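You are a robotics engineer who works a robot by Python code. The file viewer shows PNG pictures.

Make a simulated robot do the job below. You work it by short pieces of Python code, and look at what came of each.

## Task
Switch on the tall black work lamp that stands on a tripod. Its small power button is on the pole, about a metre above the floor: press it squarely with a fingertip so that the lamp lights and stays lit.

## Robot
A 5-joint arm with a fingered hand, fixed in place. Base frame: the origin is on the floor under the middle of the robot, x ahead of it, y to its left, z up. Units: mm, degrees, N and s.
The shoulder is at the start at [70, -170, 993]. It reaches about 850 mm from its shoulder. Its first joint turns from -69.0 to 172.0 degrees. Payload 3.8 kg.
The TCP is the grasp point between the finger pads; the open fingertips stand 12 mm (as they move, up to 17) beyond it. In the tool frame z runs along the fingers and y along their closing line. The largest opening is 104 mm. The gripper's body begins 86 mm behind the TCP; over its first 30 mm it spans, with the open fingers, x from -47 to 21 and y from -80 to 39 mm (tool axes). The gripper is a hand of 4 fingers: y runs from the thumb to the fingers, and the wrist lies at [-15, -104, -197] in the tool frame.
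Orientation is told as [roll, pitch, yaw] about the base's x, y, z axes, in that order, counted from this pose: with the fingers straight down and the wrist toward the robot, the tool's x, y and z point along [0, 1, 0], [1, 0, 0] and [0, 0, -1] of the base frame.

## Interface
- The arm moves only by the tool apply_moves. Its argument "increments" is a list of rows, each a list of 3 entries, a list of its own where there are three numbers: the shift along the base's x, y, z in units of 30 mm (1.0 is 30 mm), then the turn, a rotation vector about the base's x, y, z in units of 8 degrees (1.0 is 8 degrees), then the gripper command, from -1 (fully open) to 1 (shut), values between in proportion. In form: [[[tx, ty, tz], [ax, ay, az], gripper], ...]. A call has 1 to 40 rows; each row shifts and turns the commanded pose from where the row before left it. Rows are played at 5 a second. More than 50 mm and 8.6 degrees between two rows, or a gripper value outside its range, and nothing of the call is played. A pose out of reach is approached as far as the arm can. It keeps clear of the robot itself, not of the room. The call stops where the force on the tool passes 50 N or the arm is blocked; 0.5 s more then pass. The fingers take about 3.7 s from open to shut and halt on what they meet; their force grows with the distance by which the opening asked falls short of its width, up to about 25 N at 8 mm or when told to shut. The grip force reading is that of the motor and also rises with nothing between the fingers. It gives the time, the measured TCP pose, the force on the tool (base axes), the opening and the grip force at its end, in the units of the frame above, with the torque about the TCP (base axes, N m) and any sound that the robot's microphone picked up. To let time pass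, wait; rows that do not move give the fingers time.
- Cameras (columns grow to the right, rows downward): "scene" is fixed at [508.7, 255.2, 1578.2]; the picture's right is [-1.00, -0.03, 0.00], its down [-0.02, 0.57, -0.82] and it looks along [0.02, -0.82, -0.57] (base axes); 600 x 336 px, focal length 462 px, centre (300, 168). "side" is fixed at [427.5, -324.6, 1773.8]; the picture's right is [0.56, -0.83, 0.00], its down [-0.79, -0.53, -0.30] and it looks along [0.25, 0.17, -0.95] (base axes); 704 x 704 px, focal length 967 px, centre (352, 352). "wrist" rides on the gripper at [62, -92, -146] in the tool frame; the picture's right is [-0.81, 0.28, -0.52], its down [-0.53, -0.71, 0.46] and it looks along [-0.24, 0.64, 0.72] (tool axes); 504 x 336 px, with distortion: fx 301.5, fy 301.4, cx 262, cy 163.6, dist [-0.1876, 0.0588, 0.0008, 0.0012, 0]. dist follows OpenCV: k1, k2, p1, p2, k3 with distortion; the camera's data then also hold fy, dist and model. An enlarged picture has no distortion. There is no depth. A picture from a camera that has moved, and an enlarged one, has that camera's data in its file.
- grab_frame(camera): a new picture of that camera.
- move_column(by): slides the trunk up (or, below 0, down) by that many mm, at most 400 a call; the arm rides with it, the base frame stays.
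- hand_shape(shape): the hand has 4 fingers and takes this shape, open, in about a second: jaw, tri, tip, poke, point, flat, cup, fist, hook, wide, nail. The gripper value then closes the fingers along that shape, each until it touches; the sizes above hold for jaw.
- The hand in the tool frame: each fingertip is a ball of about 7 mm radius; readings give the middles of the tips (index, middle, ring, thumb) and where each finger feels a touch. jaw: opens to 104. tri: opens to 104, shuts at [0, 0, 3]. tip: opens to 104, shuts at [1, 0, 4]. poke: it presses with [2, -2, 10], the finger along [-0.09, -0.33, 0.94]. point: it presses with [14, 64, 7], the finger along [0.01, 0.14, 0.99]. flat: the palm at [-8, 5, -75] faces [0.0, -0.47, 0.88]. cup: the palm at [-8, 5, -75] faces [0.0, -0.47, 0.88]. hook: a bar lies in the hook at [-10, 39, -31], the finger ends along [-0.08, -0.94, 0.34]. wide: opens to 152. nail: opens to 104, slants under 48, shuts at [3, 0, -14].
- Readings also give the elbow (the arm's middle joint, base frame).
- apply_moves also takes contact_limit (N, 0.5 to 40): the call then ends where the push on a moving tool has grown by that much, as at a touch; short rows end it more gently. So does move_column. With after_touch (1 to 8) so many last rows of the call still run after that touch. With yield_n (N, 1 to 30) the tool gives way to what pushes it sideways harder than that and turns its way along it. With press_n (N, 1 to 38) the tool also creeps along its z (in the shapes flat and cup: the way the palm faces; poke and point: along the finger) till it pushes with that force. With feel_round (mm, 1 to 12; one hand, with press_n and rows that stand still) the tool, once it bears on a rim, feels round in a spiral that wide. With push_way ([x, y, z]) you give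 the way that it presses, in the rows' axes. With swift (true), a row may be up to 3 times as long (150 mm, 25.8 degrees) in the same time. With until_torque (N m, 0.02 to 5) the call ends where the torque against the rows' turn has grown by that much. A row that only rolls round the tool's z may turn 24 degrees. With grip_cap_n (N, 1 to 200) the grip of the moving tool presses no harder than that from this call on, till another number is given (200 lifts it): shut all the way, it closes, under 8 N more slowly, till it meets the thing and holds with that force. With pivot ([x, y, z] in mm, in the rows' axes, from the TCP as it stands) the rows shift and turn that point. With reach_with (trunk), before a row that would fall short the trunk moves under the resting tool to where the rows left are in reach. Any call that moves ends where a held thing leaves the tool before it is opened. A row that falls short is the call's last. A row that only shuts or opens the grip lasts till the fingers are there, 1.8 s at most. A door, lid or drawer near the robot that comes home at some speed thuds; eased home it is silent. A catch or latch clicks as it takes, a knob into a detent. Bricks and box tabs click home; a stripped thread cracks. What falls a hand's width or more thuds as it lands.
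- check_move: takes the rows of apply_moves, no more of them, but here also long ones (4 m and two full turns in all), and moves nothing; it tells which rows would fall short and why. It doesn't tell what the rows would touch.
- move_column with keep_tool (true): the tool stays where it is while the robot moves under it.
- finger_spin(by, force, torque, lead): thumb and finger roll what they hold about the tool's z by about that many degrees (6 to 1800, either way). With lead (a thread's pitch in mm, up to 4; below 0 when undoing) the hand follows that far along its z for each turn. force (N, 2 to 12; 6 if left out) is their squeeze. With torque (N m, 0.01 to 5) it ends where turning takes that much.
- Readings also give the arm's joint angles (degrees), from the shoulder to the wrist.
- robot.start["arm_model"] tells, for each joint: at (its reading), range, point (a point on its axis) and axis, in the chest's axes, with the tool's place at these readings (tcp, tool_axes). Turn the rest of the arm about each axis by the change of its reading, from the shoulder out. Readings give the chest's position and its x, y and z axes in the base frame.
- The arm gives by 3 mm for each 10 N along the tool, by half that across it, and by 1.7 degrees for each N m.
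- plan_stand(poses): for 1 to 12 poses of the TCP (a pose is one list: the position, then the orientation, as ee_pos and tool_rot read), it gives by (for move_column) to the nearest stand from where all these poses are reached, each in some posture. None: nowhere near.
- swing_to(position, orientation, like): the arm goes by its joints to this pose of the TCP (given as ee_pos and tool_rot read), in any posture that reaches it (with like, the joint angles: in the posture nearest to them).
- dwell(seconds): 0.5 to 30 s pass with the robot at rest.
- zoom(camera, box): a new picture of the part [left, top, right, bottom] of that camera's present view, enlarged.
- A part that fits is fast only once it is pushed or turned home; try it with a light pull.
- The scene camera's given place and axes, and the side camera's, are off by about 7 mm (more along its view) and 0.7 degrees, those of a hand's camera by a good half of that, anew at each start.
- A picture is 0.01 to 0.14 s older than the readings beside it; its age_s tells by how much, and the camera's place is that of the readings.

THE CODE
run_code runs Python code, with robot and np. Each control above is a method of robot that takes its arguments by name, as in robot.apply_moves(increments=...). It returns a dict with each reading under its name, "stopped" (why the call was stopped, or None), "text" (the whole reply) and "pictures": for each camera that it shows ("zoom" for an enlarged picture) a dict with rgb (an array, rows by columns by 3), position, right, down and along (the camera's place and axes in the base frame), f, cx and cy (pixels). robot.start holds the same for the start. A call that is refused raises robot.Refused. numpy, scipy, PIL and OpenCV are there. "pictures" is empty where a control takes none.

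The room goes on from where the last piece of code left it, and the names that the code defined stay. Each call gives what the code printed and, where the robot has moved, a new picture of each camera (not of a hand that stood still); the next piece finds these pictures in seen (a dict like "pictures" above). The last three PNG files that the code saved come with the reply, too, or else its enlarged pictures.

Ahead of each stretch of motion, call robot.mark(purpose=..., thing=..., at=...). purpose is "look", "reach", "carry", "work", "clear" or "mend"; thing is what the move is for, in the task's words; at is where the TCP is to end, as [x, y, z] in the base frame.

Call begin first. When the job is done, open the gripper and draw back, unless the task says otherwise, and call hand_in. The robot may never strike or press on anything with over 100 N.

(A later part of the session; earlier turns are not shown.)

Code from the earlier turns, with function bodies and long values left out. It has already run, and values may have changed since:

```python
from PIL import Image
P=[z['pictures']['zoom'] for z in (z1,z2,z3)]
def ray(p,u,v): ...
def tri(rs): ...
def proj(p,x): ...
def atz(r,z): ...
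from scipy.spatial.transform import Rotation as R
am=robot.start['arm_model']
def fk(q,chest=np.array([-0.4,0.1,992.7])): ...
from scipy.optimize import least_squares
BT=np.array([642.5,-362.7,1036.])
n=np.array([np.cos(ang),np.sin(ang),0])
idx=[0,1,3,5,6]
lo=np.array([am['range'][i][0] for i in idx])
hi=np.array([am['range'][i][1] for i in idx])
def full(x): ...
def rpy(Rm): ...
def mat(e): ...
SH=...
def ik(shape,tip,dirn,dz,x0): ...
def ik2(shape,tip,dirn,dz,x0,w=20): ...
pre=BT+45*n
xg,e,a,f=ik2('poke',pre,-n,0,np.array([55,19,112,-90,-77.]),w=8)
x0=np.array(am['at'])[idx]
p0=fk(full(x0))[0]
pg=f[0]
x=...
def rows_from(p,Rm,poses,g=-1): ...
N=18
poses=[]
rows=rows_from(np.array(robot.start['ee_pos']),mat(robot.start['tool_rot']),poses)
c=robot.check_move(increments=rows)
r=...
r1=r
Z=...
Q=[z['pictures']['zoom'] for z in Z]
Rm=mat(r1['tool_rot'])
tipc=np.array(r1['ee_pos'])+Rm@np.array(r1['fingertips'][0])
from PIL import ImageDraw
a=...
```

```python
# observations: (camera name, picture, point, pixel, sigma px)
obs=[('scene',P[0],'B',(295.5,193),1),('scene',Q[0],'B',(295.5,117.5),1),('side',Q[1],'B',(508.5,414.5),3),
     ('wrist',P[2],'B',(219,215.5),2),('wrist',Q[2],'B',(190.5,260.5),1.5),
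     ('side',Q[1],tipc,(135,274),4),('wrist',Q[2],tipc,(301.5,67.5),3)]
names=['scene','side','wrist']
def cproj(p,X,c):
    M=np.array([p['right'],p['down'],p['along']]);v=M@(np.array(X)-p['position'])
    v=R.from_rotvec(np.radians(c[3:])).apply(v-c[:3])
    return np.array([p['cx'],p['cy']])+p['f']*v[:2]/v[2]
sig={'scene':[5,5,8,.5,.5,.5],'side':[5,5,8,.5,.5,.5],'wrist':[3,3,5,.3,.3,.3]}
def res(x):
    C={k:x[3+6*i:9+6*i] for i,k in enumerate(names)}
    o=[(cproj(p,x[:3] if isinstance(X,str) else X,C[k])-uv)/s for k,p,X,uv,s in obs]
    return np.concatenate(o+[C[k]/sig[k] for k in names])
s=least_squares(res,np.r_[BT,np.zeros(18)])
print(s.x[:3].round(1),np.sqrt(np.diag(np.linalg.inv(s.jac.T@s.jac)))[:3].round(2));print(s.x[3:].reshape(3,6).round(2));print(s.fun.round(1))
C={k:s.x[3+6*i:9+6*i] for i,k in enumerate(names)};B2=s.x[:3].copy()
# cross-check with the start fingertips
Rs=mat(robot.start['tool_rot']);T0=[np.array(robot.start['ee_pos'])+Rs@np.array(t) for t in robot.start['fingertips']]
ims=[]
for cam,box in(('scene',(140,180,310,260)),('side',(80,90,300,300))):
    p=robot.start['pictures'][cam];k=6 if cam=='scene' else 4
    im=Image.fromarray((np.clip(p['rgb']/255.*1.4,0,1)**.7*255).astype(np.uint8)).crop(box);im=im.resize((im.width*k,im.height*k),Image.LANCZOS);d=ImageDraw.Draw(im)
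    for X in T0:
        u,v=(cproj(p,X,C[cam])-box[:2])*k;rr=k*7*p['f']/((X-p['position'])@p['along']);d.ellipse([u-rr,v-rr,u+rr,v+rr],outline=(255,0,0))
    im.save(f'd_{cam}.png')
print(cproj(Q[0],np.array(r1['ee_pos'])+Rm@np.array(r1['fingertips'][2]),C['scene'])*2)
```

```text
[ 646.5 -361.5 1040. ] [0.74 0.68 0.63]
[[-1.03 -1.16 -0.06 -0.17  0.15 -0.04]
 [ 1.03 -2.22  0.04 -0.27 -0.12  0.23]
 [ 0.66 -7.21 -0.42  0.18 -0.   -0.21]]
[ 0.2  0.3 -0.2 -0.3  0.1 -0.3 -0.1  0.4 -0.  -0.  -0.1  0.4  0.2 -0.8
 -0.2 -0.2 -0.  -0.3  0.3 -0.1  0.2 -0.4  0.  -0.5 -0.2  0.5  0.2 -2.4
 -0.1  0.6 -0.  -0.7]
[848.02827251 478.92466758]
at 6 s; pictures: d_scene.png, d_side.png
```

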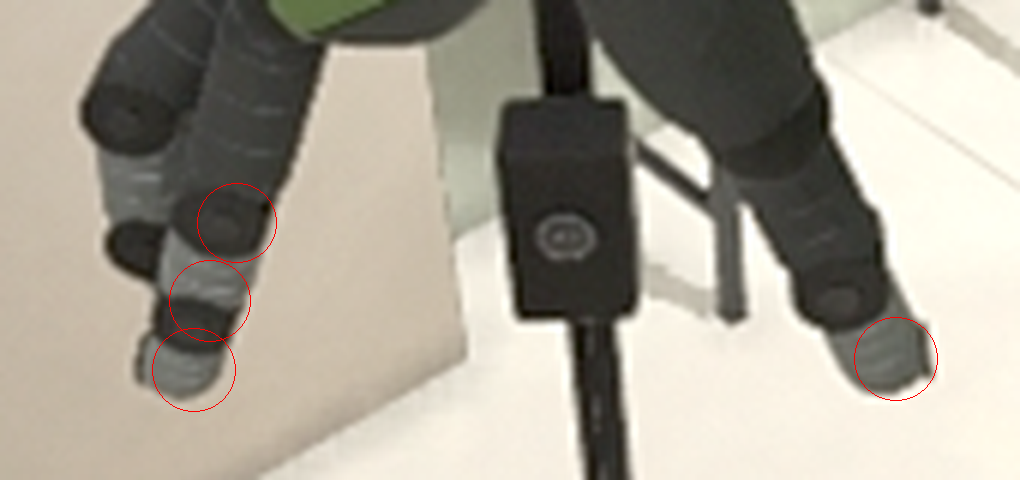

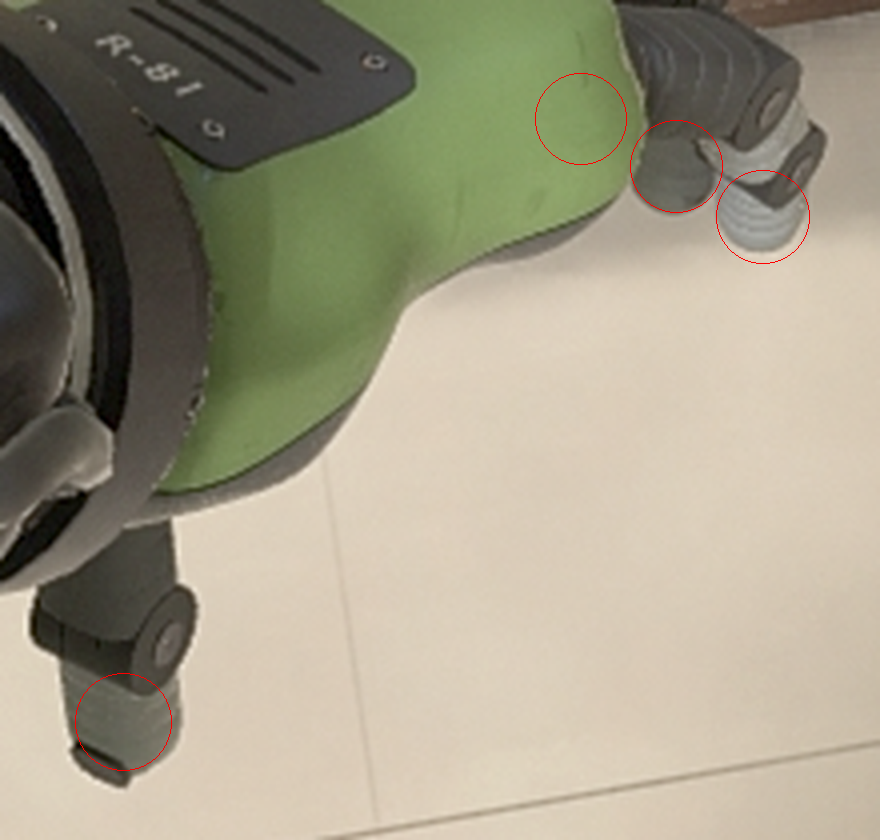

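```python
B2=np.array([646.7,-361.5,1040.])
SH['ball']=(np.array(r1['fingertips'][0]),SH['poke'][1])
def path_rows(r,tips):
    x=np.array(r['joint angles'])[idx]
    p,Rm,_=fk(full(x))
    off=(np.array(r['ee_pos'])+mat(r['tool_rot'])@SH['ball'][0])-(p+Rm@SH['ball'][0])
    ps=[]
    for t in tips:
        x,e,a,f=ik2('ball',t-off,-n,0,x,w=8);ps.append((f[0],f[1]))
    return rows_from(p,Rm,ps),ps[-1][0]+off,a
d0=(tipc-B2)@n;lat=(tipc-B2)-d0*n;print(d0,lat)
ss=[.15,.36,.58,.78,.92,1]
tips=[B2+n*(d0+(12-d0)*s)+lat*max(0,1-s/0.75) for s in ss]
rows,end,a=path_rows(r1,tips)
print(np.round([r[0]+r[1] for r in rows],3),end,a)
c=robot.check_move(increments=rows);print(c['text'])
if c['text'].startswith('every row is in reach'):
    robot.mark(purpose='reach',thing="the work lamp's power button",at=end.round(1).tolist())
    r2=robot.apply_moves(increments=rows);print(r2['text'])
    t2=np.array(r2['ee_pos'])+mat(r2['tool_rot'])@np.array(r2['fingertips'][0]);print(t2,(t2-B2)@n,(t2-B2)-((t2-B2)@n)*n)
    Z=[robot.zoom(camera='side',box=[480,385,600,505]),robot.zoom(camera='wrist',box=[200,190,320,270])]
```

```text
51.537941601551495 [-6.33358166 -0.63217549 -2.85318296]
[[ 0.063 -0.193  0.02   0.034  0.034 -0.088]
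 [ 0.088 -0.268  0.027 -0.028  0.013 -0.101]
 [ 0.092 -0.281  0.028 -0.029  0.011 -0.104]
 [ 0.075 -0.256  0.021 -0.026  0.009 -0.094]
 [ 0.019 -0.182 -0.    -0.02   0.012 -0.07 ]
 [ 0.011 -0.104 -0.    -0.011  0.007 -0.04 ]] [ 642.90096913 -347.81433848 1042.86459168] 11.16083433798025
every row is in reach
fingertips at the last pose, as now bent (base frame): [[645.0, -350.0, 1041.0], [615.0, -314.0, 1061.0], [611.0, -311.0, 1079.0], [616.0, -317.0, 1045.0]]
t: 7.1
ee_pos: [643.3, -347.0, 1043.6]
tool_rot: [-79.6, 5.2, 36.1]
wrist_force: [-0.4, 0.6, 0.8]
wrist_torque: [0.03, -0.02, 0.01]
finger_gap: 0.0
gripper_force: 0.0
shape: poke
fingertips: [[2.2, 1.3, 3.4], [-9.2, -4.3, -46.9], [-24.8, -7.4, -54.6], [6.0, -2.3, -40.6]]
joint angles: [55.8, 18.1, 0.0, 111.0, 0.0, -89.9, -77.7]
elbow: [353.0, -273.2, 836.1]
joints allow a turn about the tool's z of: [0.0, -10.0]
trunk travel left (down, up): [-445.0, 495.0]
chest position: [-0.4, 0.0, 992.7]
chest axes: [[1.0, 0.0, -0.0001], [0.0, 1.0, 0.0002], [0.0001, -0.0002, 1.0]]
[ 645.8790202  -348.76667011 1040.7159869 ] 12.75191034284226 [0.44553674 0.04447048 0.7159869 ]
at 7 s; pictures: scene, wrist, side, 016_zoom.png, 017_zoom.png
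```

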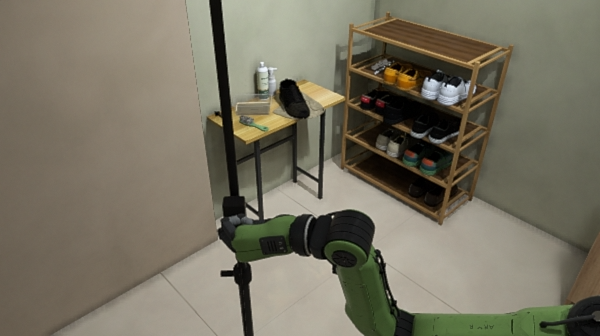

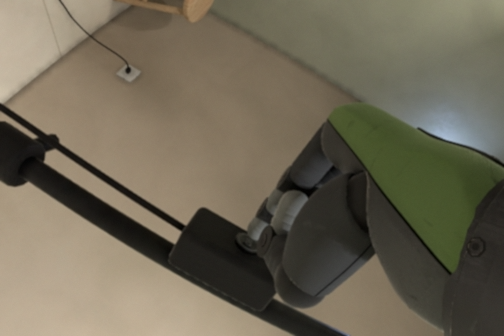

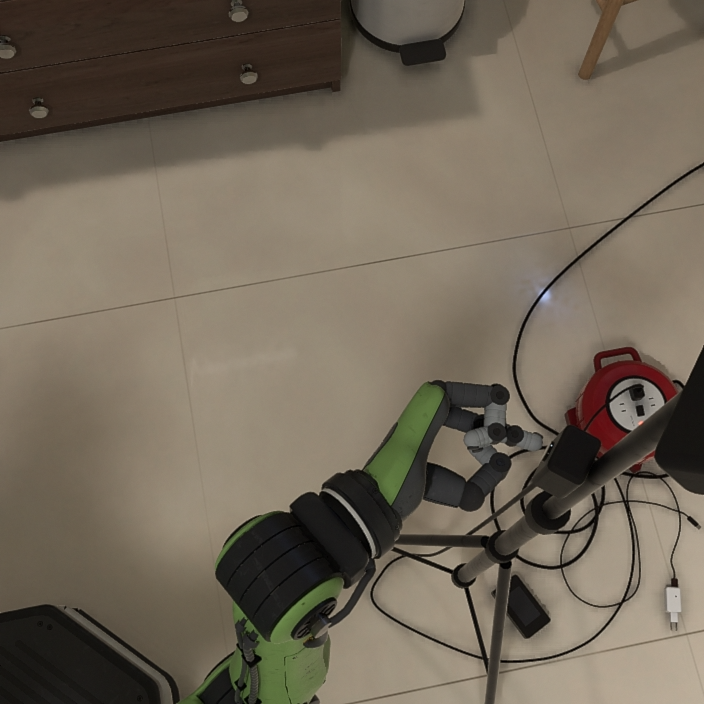

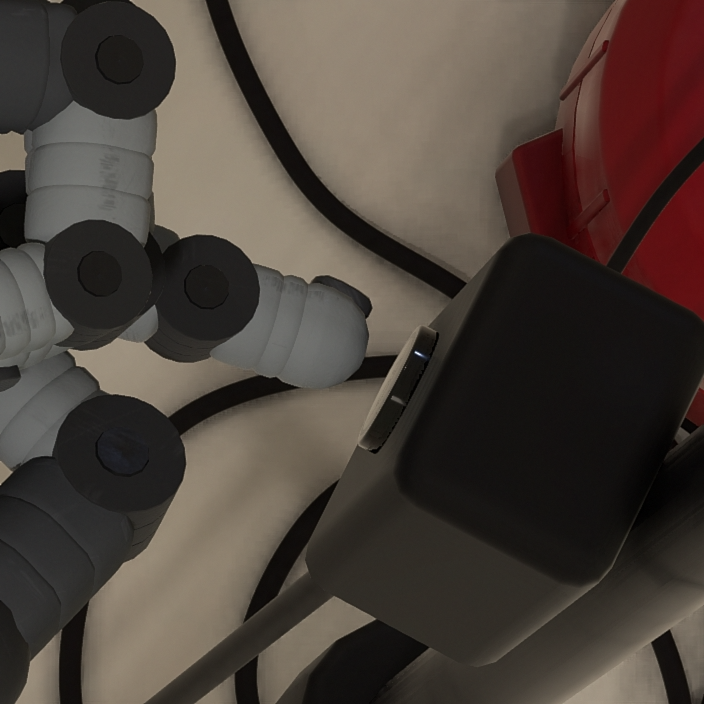

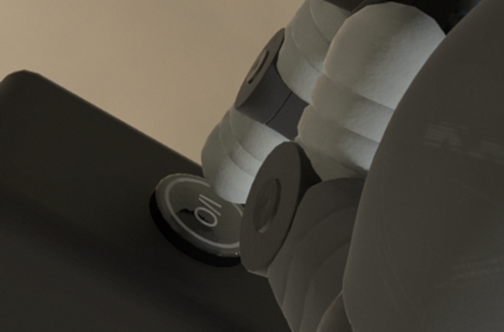

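```python
before={k:v['rgb'].copy() for k,v in seen.items()}
d0=(t2-B2)@n;lat=(t2-B2)-d0*n
ds=[11,9.2,7.6,6.5,5.5,4.5,3.5,2.5]
tips=[B2+n*d+lat*max(0,1-(i+1)/3) for i,d in enumerate(ds)]
rows,end,a=path_rows(r2,tips)
print(np.round([r[0]+r[1] for r in rows],3),end,a)
robot.mark(purpose='work',thing="the work lamp's power button",at=end.round(1).tolist())
r3=robot.apply_moves(increments=rows,contact_limit=6);print(r3['text'])
t3=np.array(r3['ee_pos'])+mat(r3['tool_rot'])@np.array(r3['fingertips'][0]);print(t3,(t3-B2)@n,(t3-B2)-((t3-B2)@n)*n)
Z=[robot.zoom(camera='side',box=[480,385,600,505]),robot.zoom(camera='wrist',box=[200,190,320,270])]
```

```text
[[ 0.    -0.059 -0.009 -0.018 -0.054 -0.019]
 [ 0.001 -0.06  -0.008 -0.007  0.007 -0.023]
 [ 0.001 -0.053 -0.008 -0.006  0.006 -0.021]
 [ 0.004 -0.036 -0.    -0.004  0.002 -0.014]
 [ 0.003 -0.033 -0.    -0.004  0.002 -0.012]
 [ 0.003 -0.033 -0.    -0.004  0.002 -0.012]
 [ 0.003 -0.033 -0.    -0.004  0.002 -0.012]
 [ 0.003 -0.033 -0.    -0.004  0.002 -0.012]] [ 643.89321391 -357.19888689 1042.86671332] 10.017206160587579
t: 9.0
ee_pos: [643.3, -356.9, 1043.2]
tool_rot: [-79.8, 4.9, 35.0]
wrist_force: [-0.7, 2.3, -0.3]
wrist_torque: [0.0, 0.0, 0.03]
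finger_gap: 0.0
gripper_force: 0.1
shape: poke
fingertips: [[2.2, 1.3, 3.4], [-9.2, -4.3, -46.9], [-24.8, -7.4, -54.6], [6.0, -2.3, -40.6]]
touch: [[0.9, -1.1, 8.6], -, -, -]
joint angles: [55.3, 19.3, 0.0, 110.6, 0.0, -88.7, -76.8]
elbow: [349.9, -281.5, 835.4]
joints allow a turn about the tool's z of: [0.0, -20.0]
trunk travel left (down, up): [-445.0, 495.0]
chest position: [-0.5, 0.4, 992.7]
chest axes: [[1.0, 0.0002, 0.0], [-0.0002, 1.0, -0.0002], [0.0, 0.0002, 1.0]]
heard: click
[ 645.86325923 -358.71462472 1040.33175327] 2.85470807483047 [-0.55321188 -0.05521789  0.33175327]
at 9 s; pictures: scene, wrist, side, 020_zoom.png, 021_zoom.png
```

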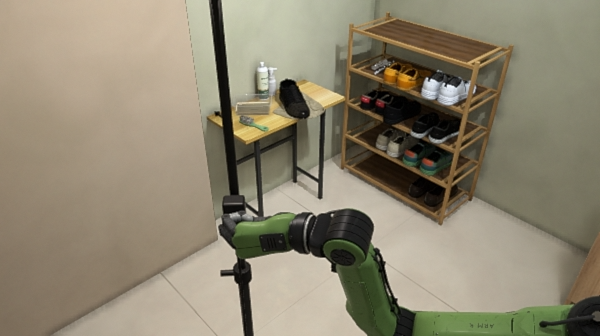

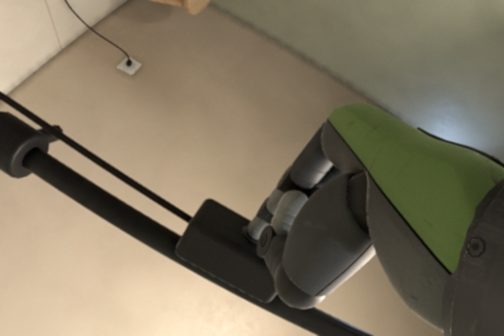

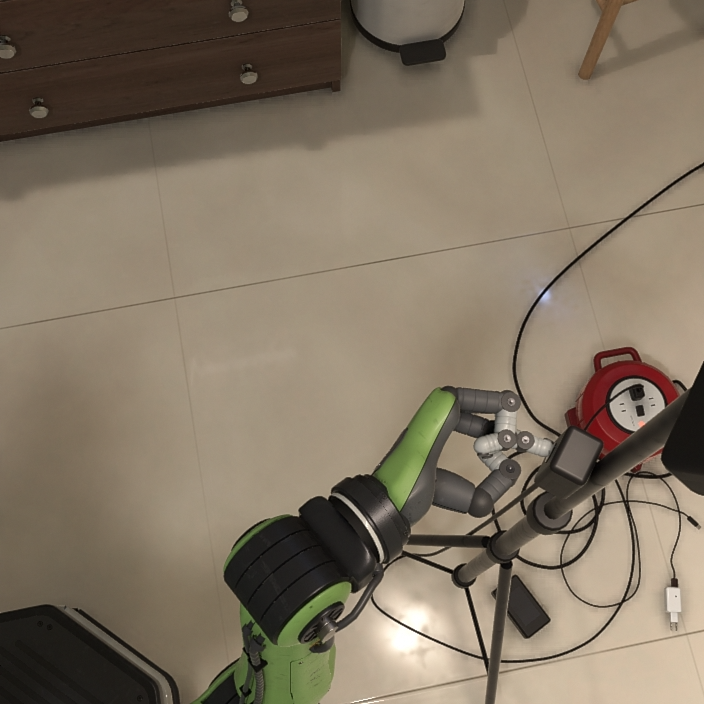

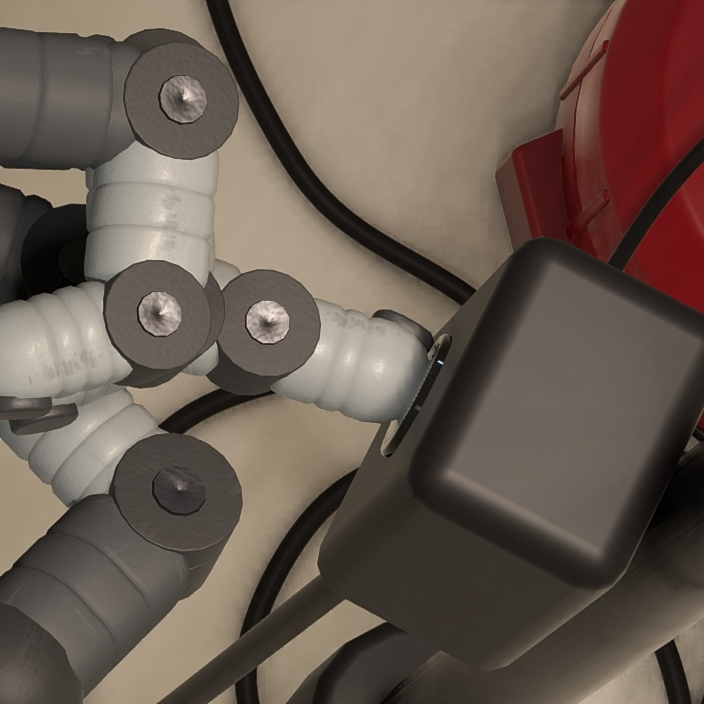

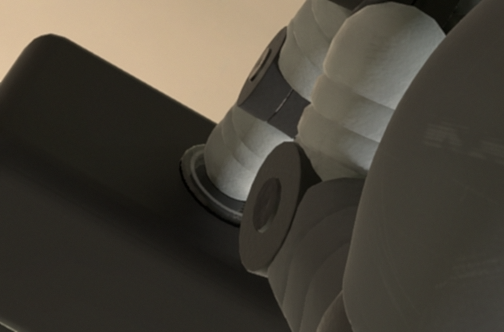

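```python
lat=(t3-B2)-((t3-B2)@n)*n
ds=[4,5.5,9,17,32,53,77,101,121,134,140]
rows,end,a=path_rows(r3,[B2+n*d+lat for d in ds])
c=robot.check_move(increments=rows);print(c['text'])
if c['text'].startswith('every row is in reach'):
    robot.mark(purpose='clear',thing="the work lamp's power button",at=end.round(1).tolist())
    r4=robot.apply_moves(increments=rows);print(r4['text'])
    Z=[robot.zoom(camera='side',box=[505,405,625,525]),robot.zoom(camera='scene',box=[195,185,275,245])]
```

```text
every row is in reach
fingertips at the last pose, as now bent (base frame): [[632.0, -224.0, 1040.0], [592.0, -198.0, 1058.0], [585.0, -197.0, 1075.0], [596.0, -199.0, 1043.0]]
t: 11.6
ee_pos: [629.1, -223.7, 1042.2]
tool_rot: [-81.5, -2.2, 50.1]
wrist_force: [0.0, 0.0, -0.3]
wrist_torque: [0.01, -0.02, -0.02]
finger_gap: 0.0
gripper_force: 0.1
shape: poke
fingertips: [[3.4, -1.9, 1.8], [-9.2, -4.3, -46.9], [-24.8, -7.4, -54.6], [6.0, -2.3, -40.6]]
joint angles: [51.3, 2.9, 0.0, 122.6, 0.0, -89.4, -81.3]
elbow: [351.4, -187.9, 803.8]
joints allow a turn about the tool's z of: [0.0, -20.0]
trunk travel left (down, up): [-445.0, 495.0]
chest position: [-0.4, 0.0, 992.7]
chest axes: [[1.0, 0.0, -0.0001], [0.0, 1.0, 0.0002], [0.0001, -0.0002, 1.0]]
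at 12 s; pictures: scene, wrist, side, 025_zoom.png, 026_zoom.png
```

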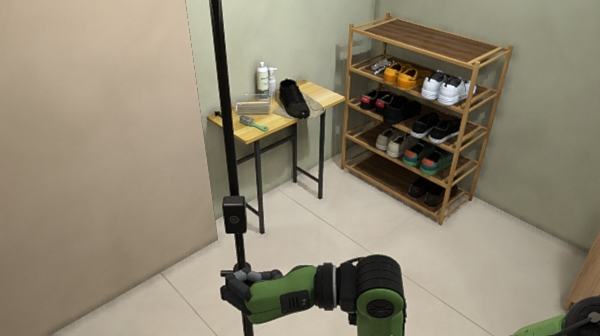

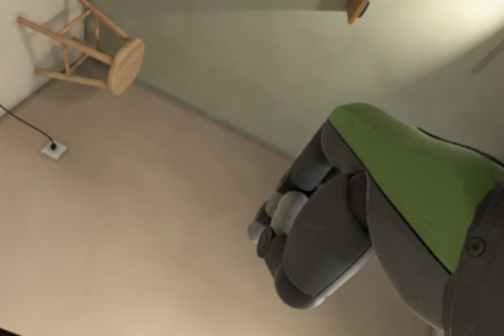

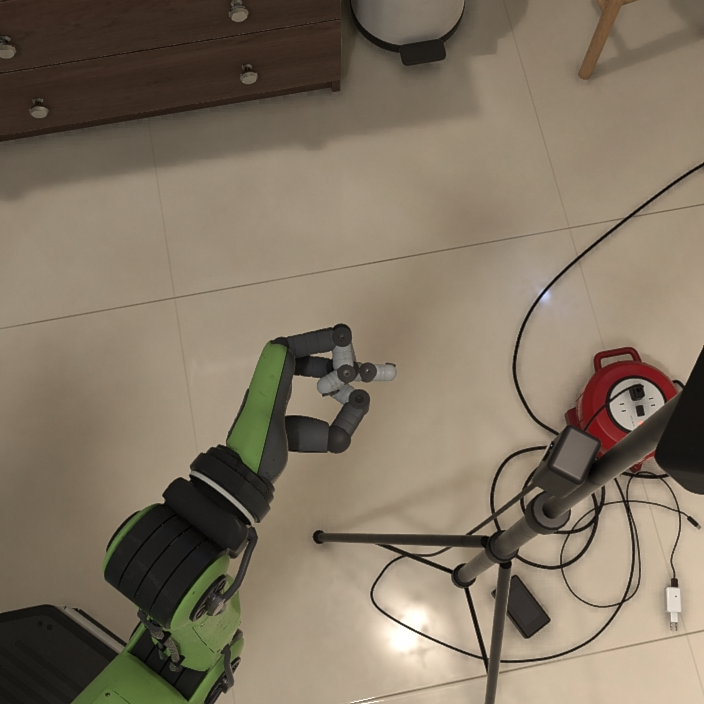

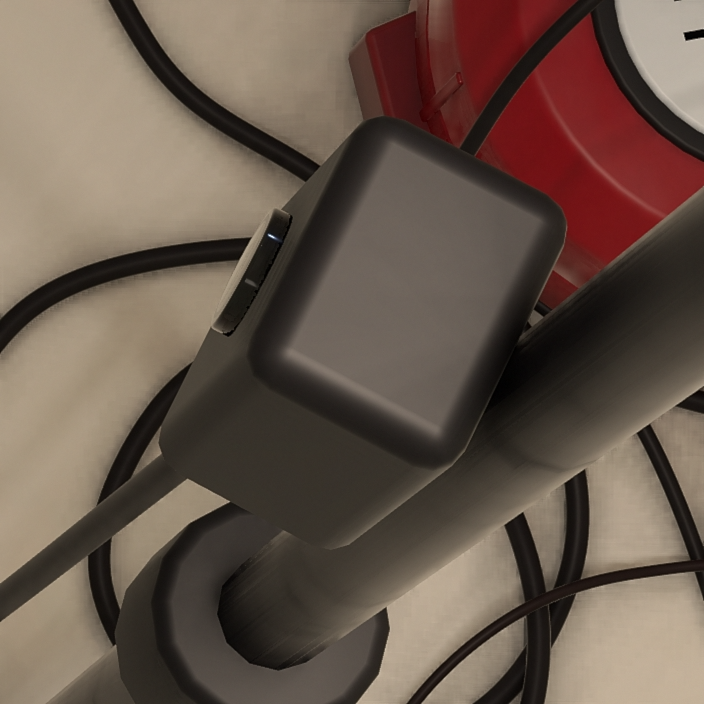

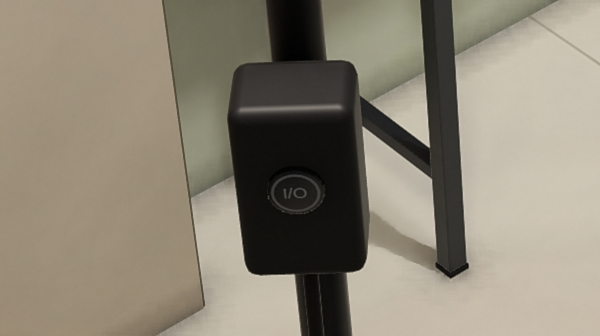

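```python
robot.mark(purpose='clear',thing="the work lamp's power button",at=r4['ee_pos'])
r5=robot.hand_shape(shape='jaw');print(r5['text'])
g=robot.grab_frame(camera='side')['pictures']['side']['rgb']
print('floor glare before/now',before['side'][618:640,398:420].mean().round(),g[618:640,398:420].mean().round())
```

```text
t: 12.5
ee_pos: [629.1, -223.8, 1042.3]
tool_rot: [-81.3, -2.0, 49.9]
wrist_force: [-0.2, -0.7, -0.3]
wrist_torque: [0.03, 0.0, 0.01]
finger_gap: 94.8
gripper_force: 0.0
shape: jaw
fingertips: [[3.4, 53.8, 4.1], [-11.8, 54.9, 4.2], [-27.7, 50.7, 1.8], [0.1, -56.1, 1.8]]
joint angles: [51.3, 2.9, 0.0, 122.6, 0.0, -89.4, -81.3]
elbow: [351.4, -187.9, 803.8]
trunk travel left (down, up): [-445.0, 495.0]
chest position: [-0.4, 0.1, 992.7]
chest axes: [[1.0, 0.0, -0.0001], [0.0, 1.0, 0.0001], [0.0001, -0.0001, 1.0]]
floor glare before/now 117.0 227.0
at 12 s; pictures: scene, wrist, side
```

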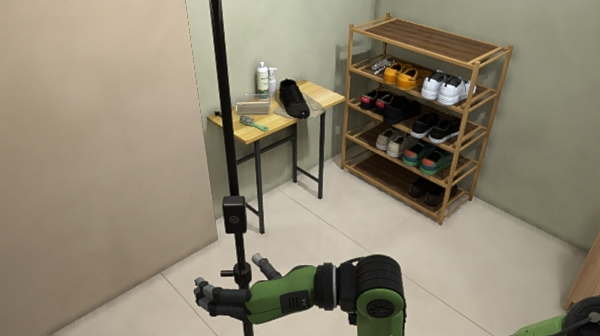

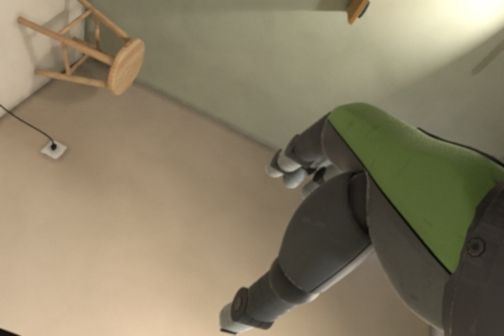

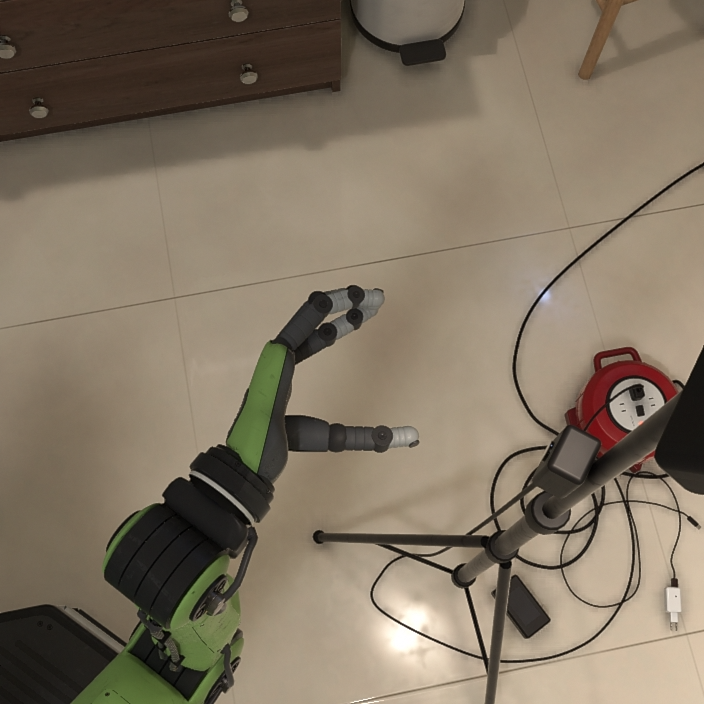

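Request:
hand_in()

```text
Handed in.
```

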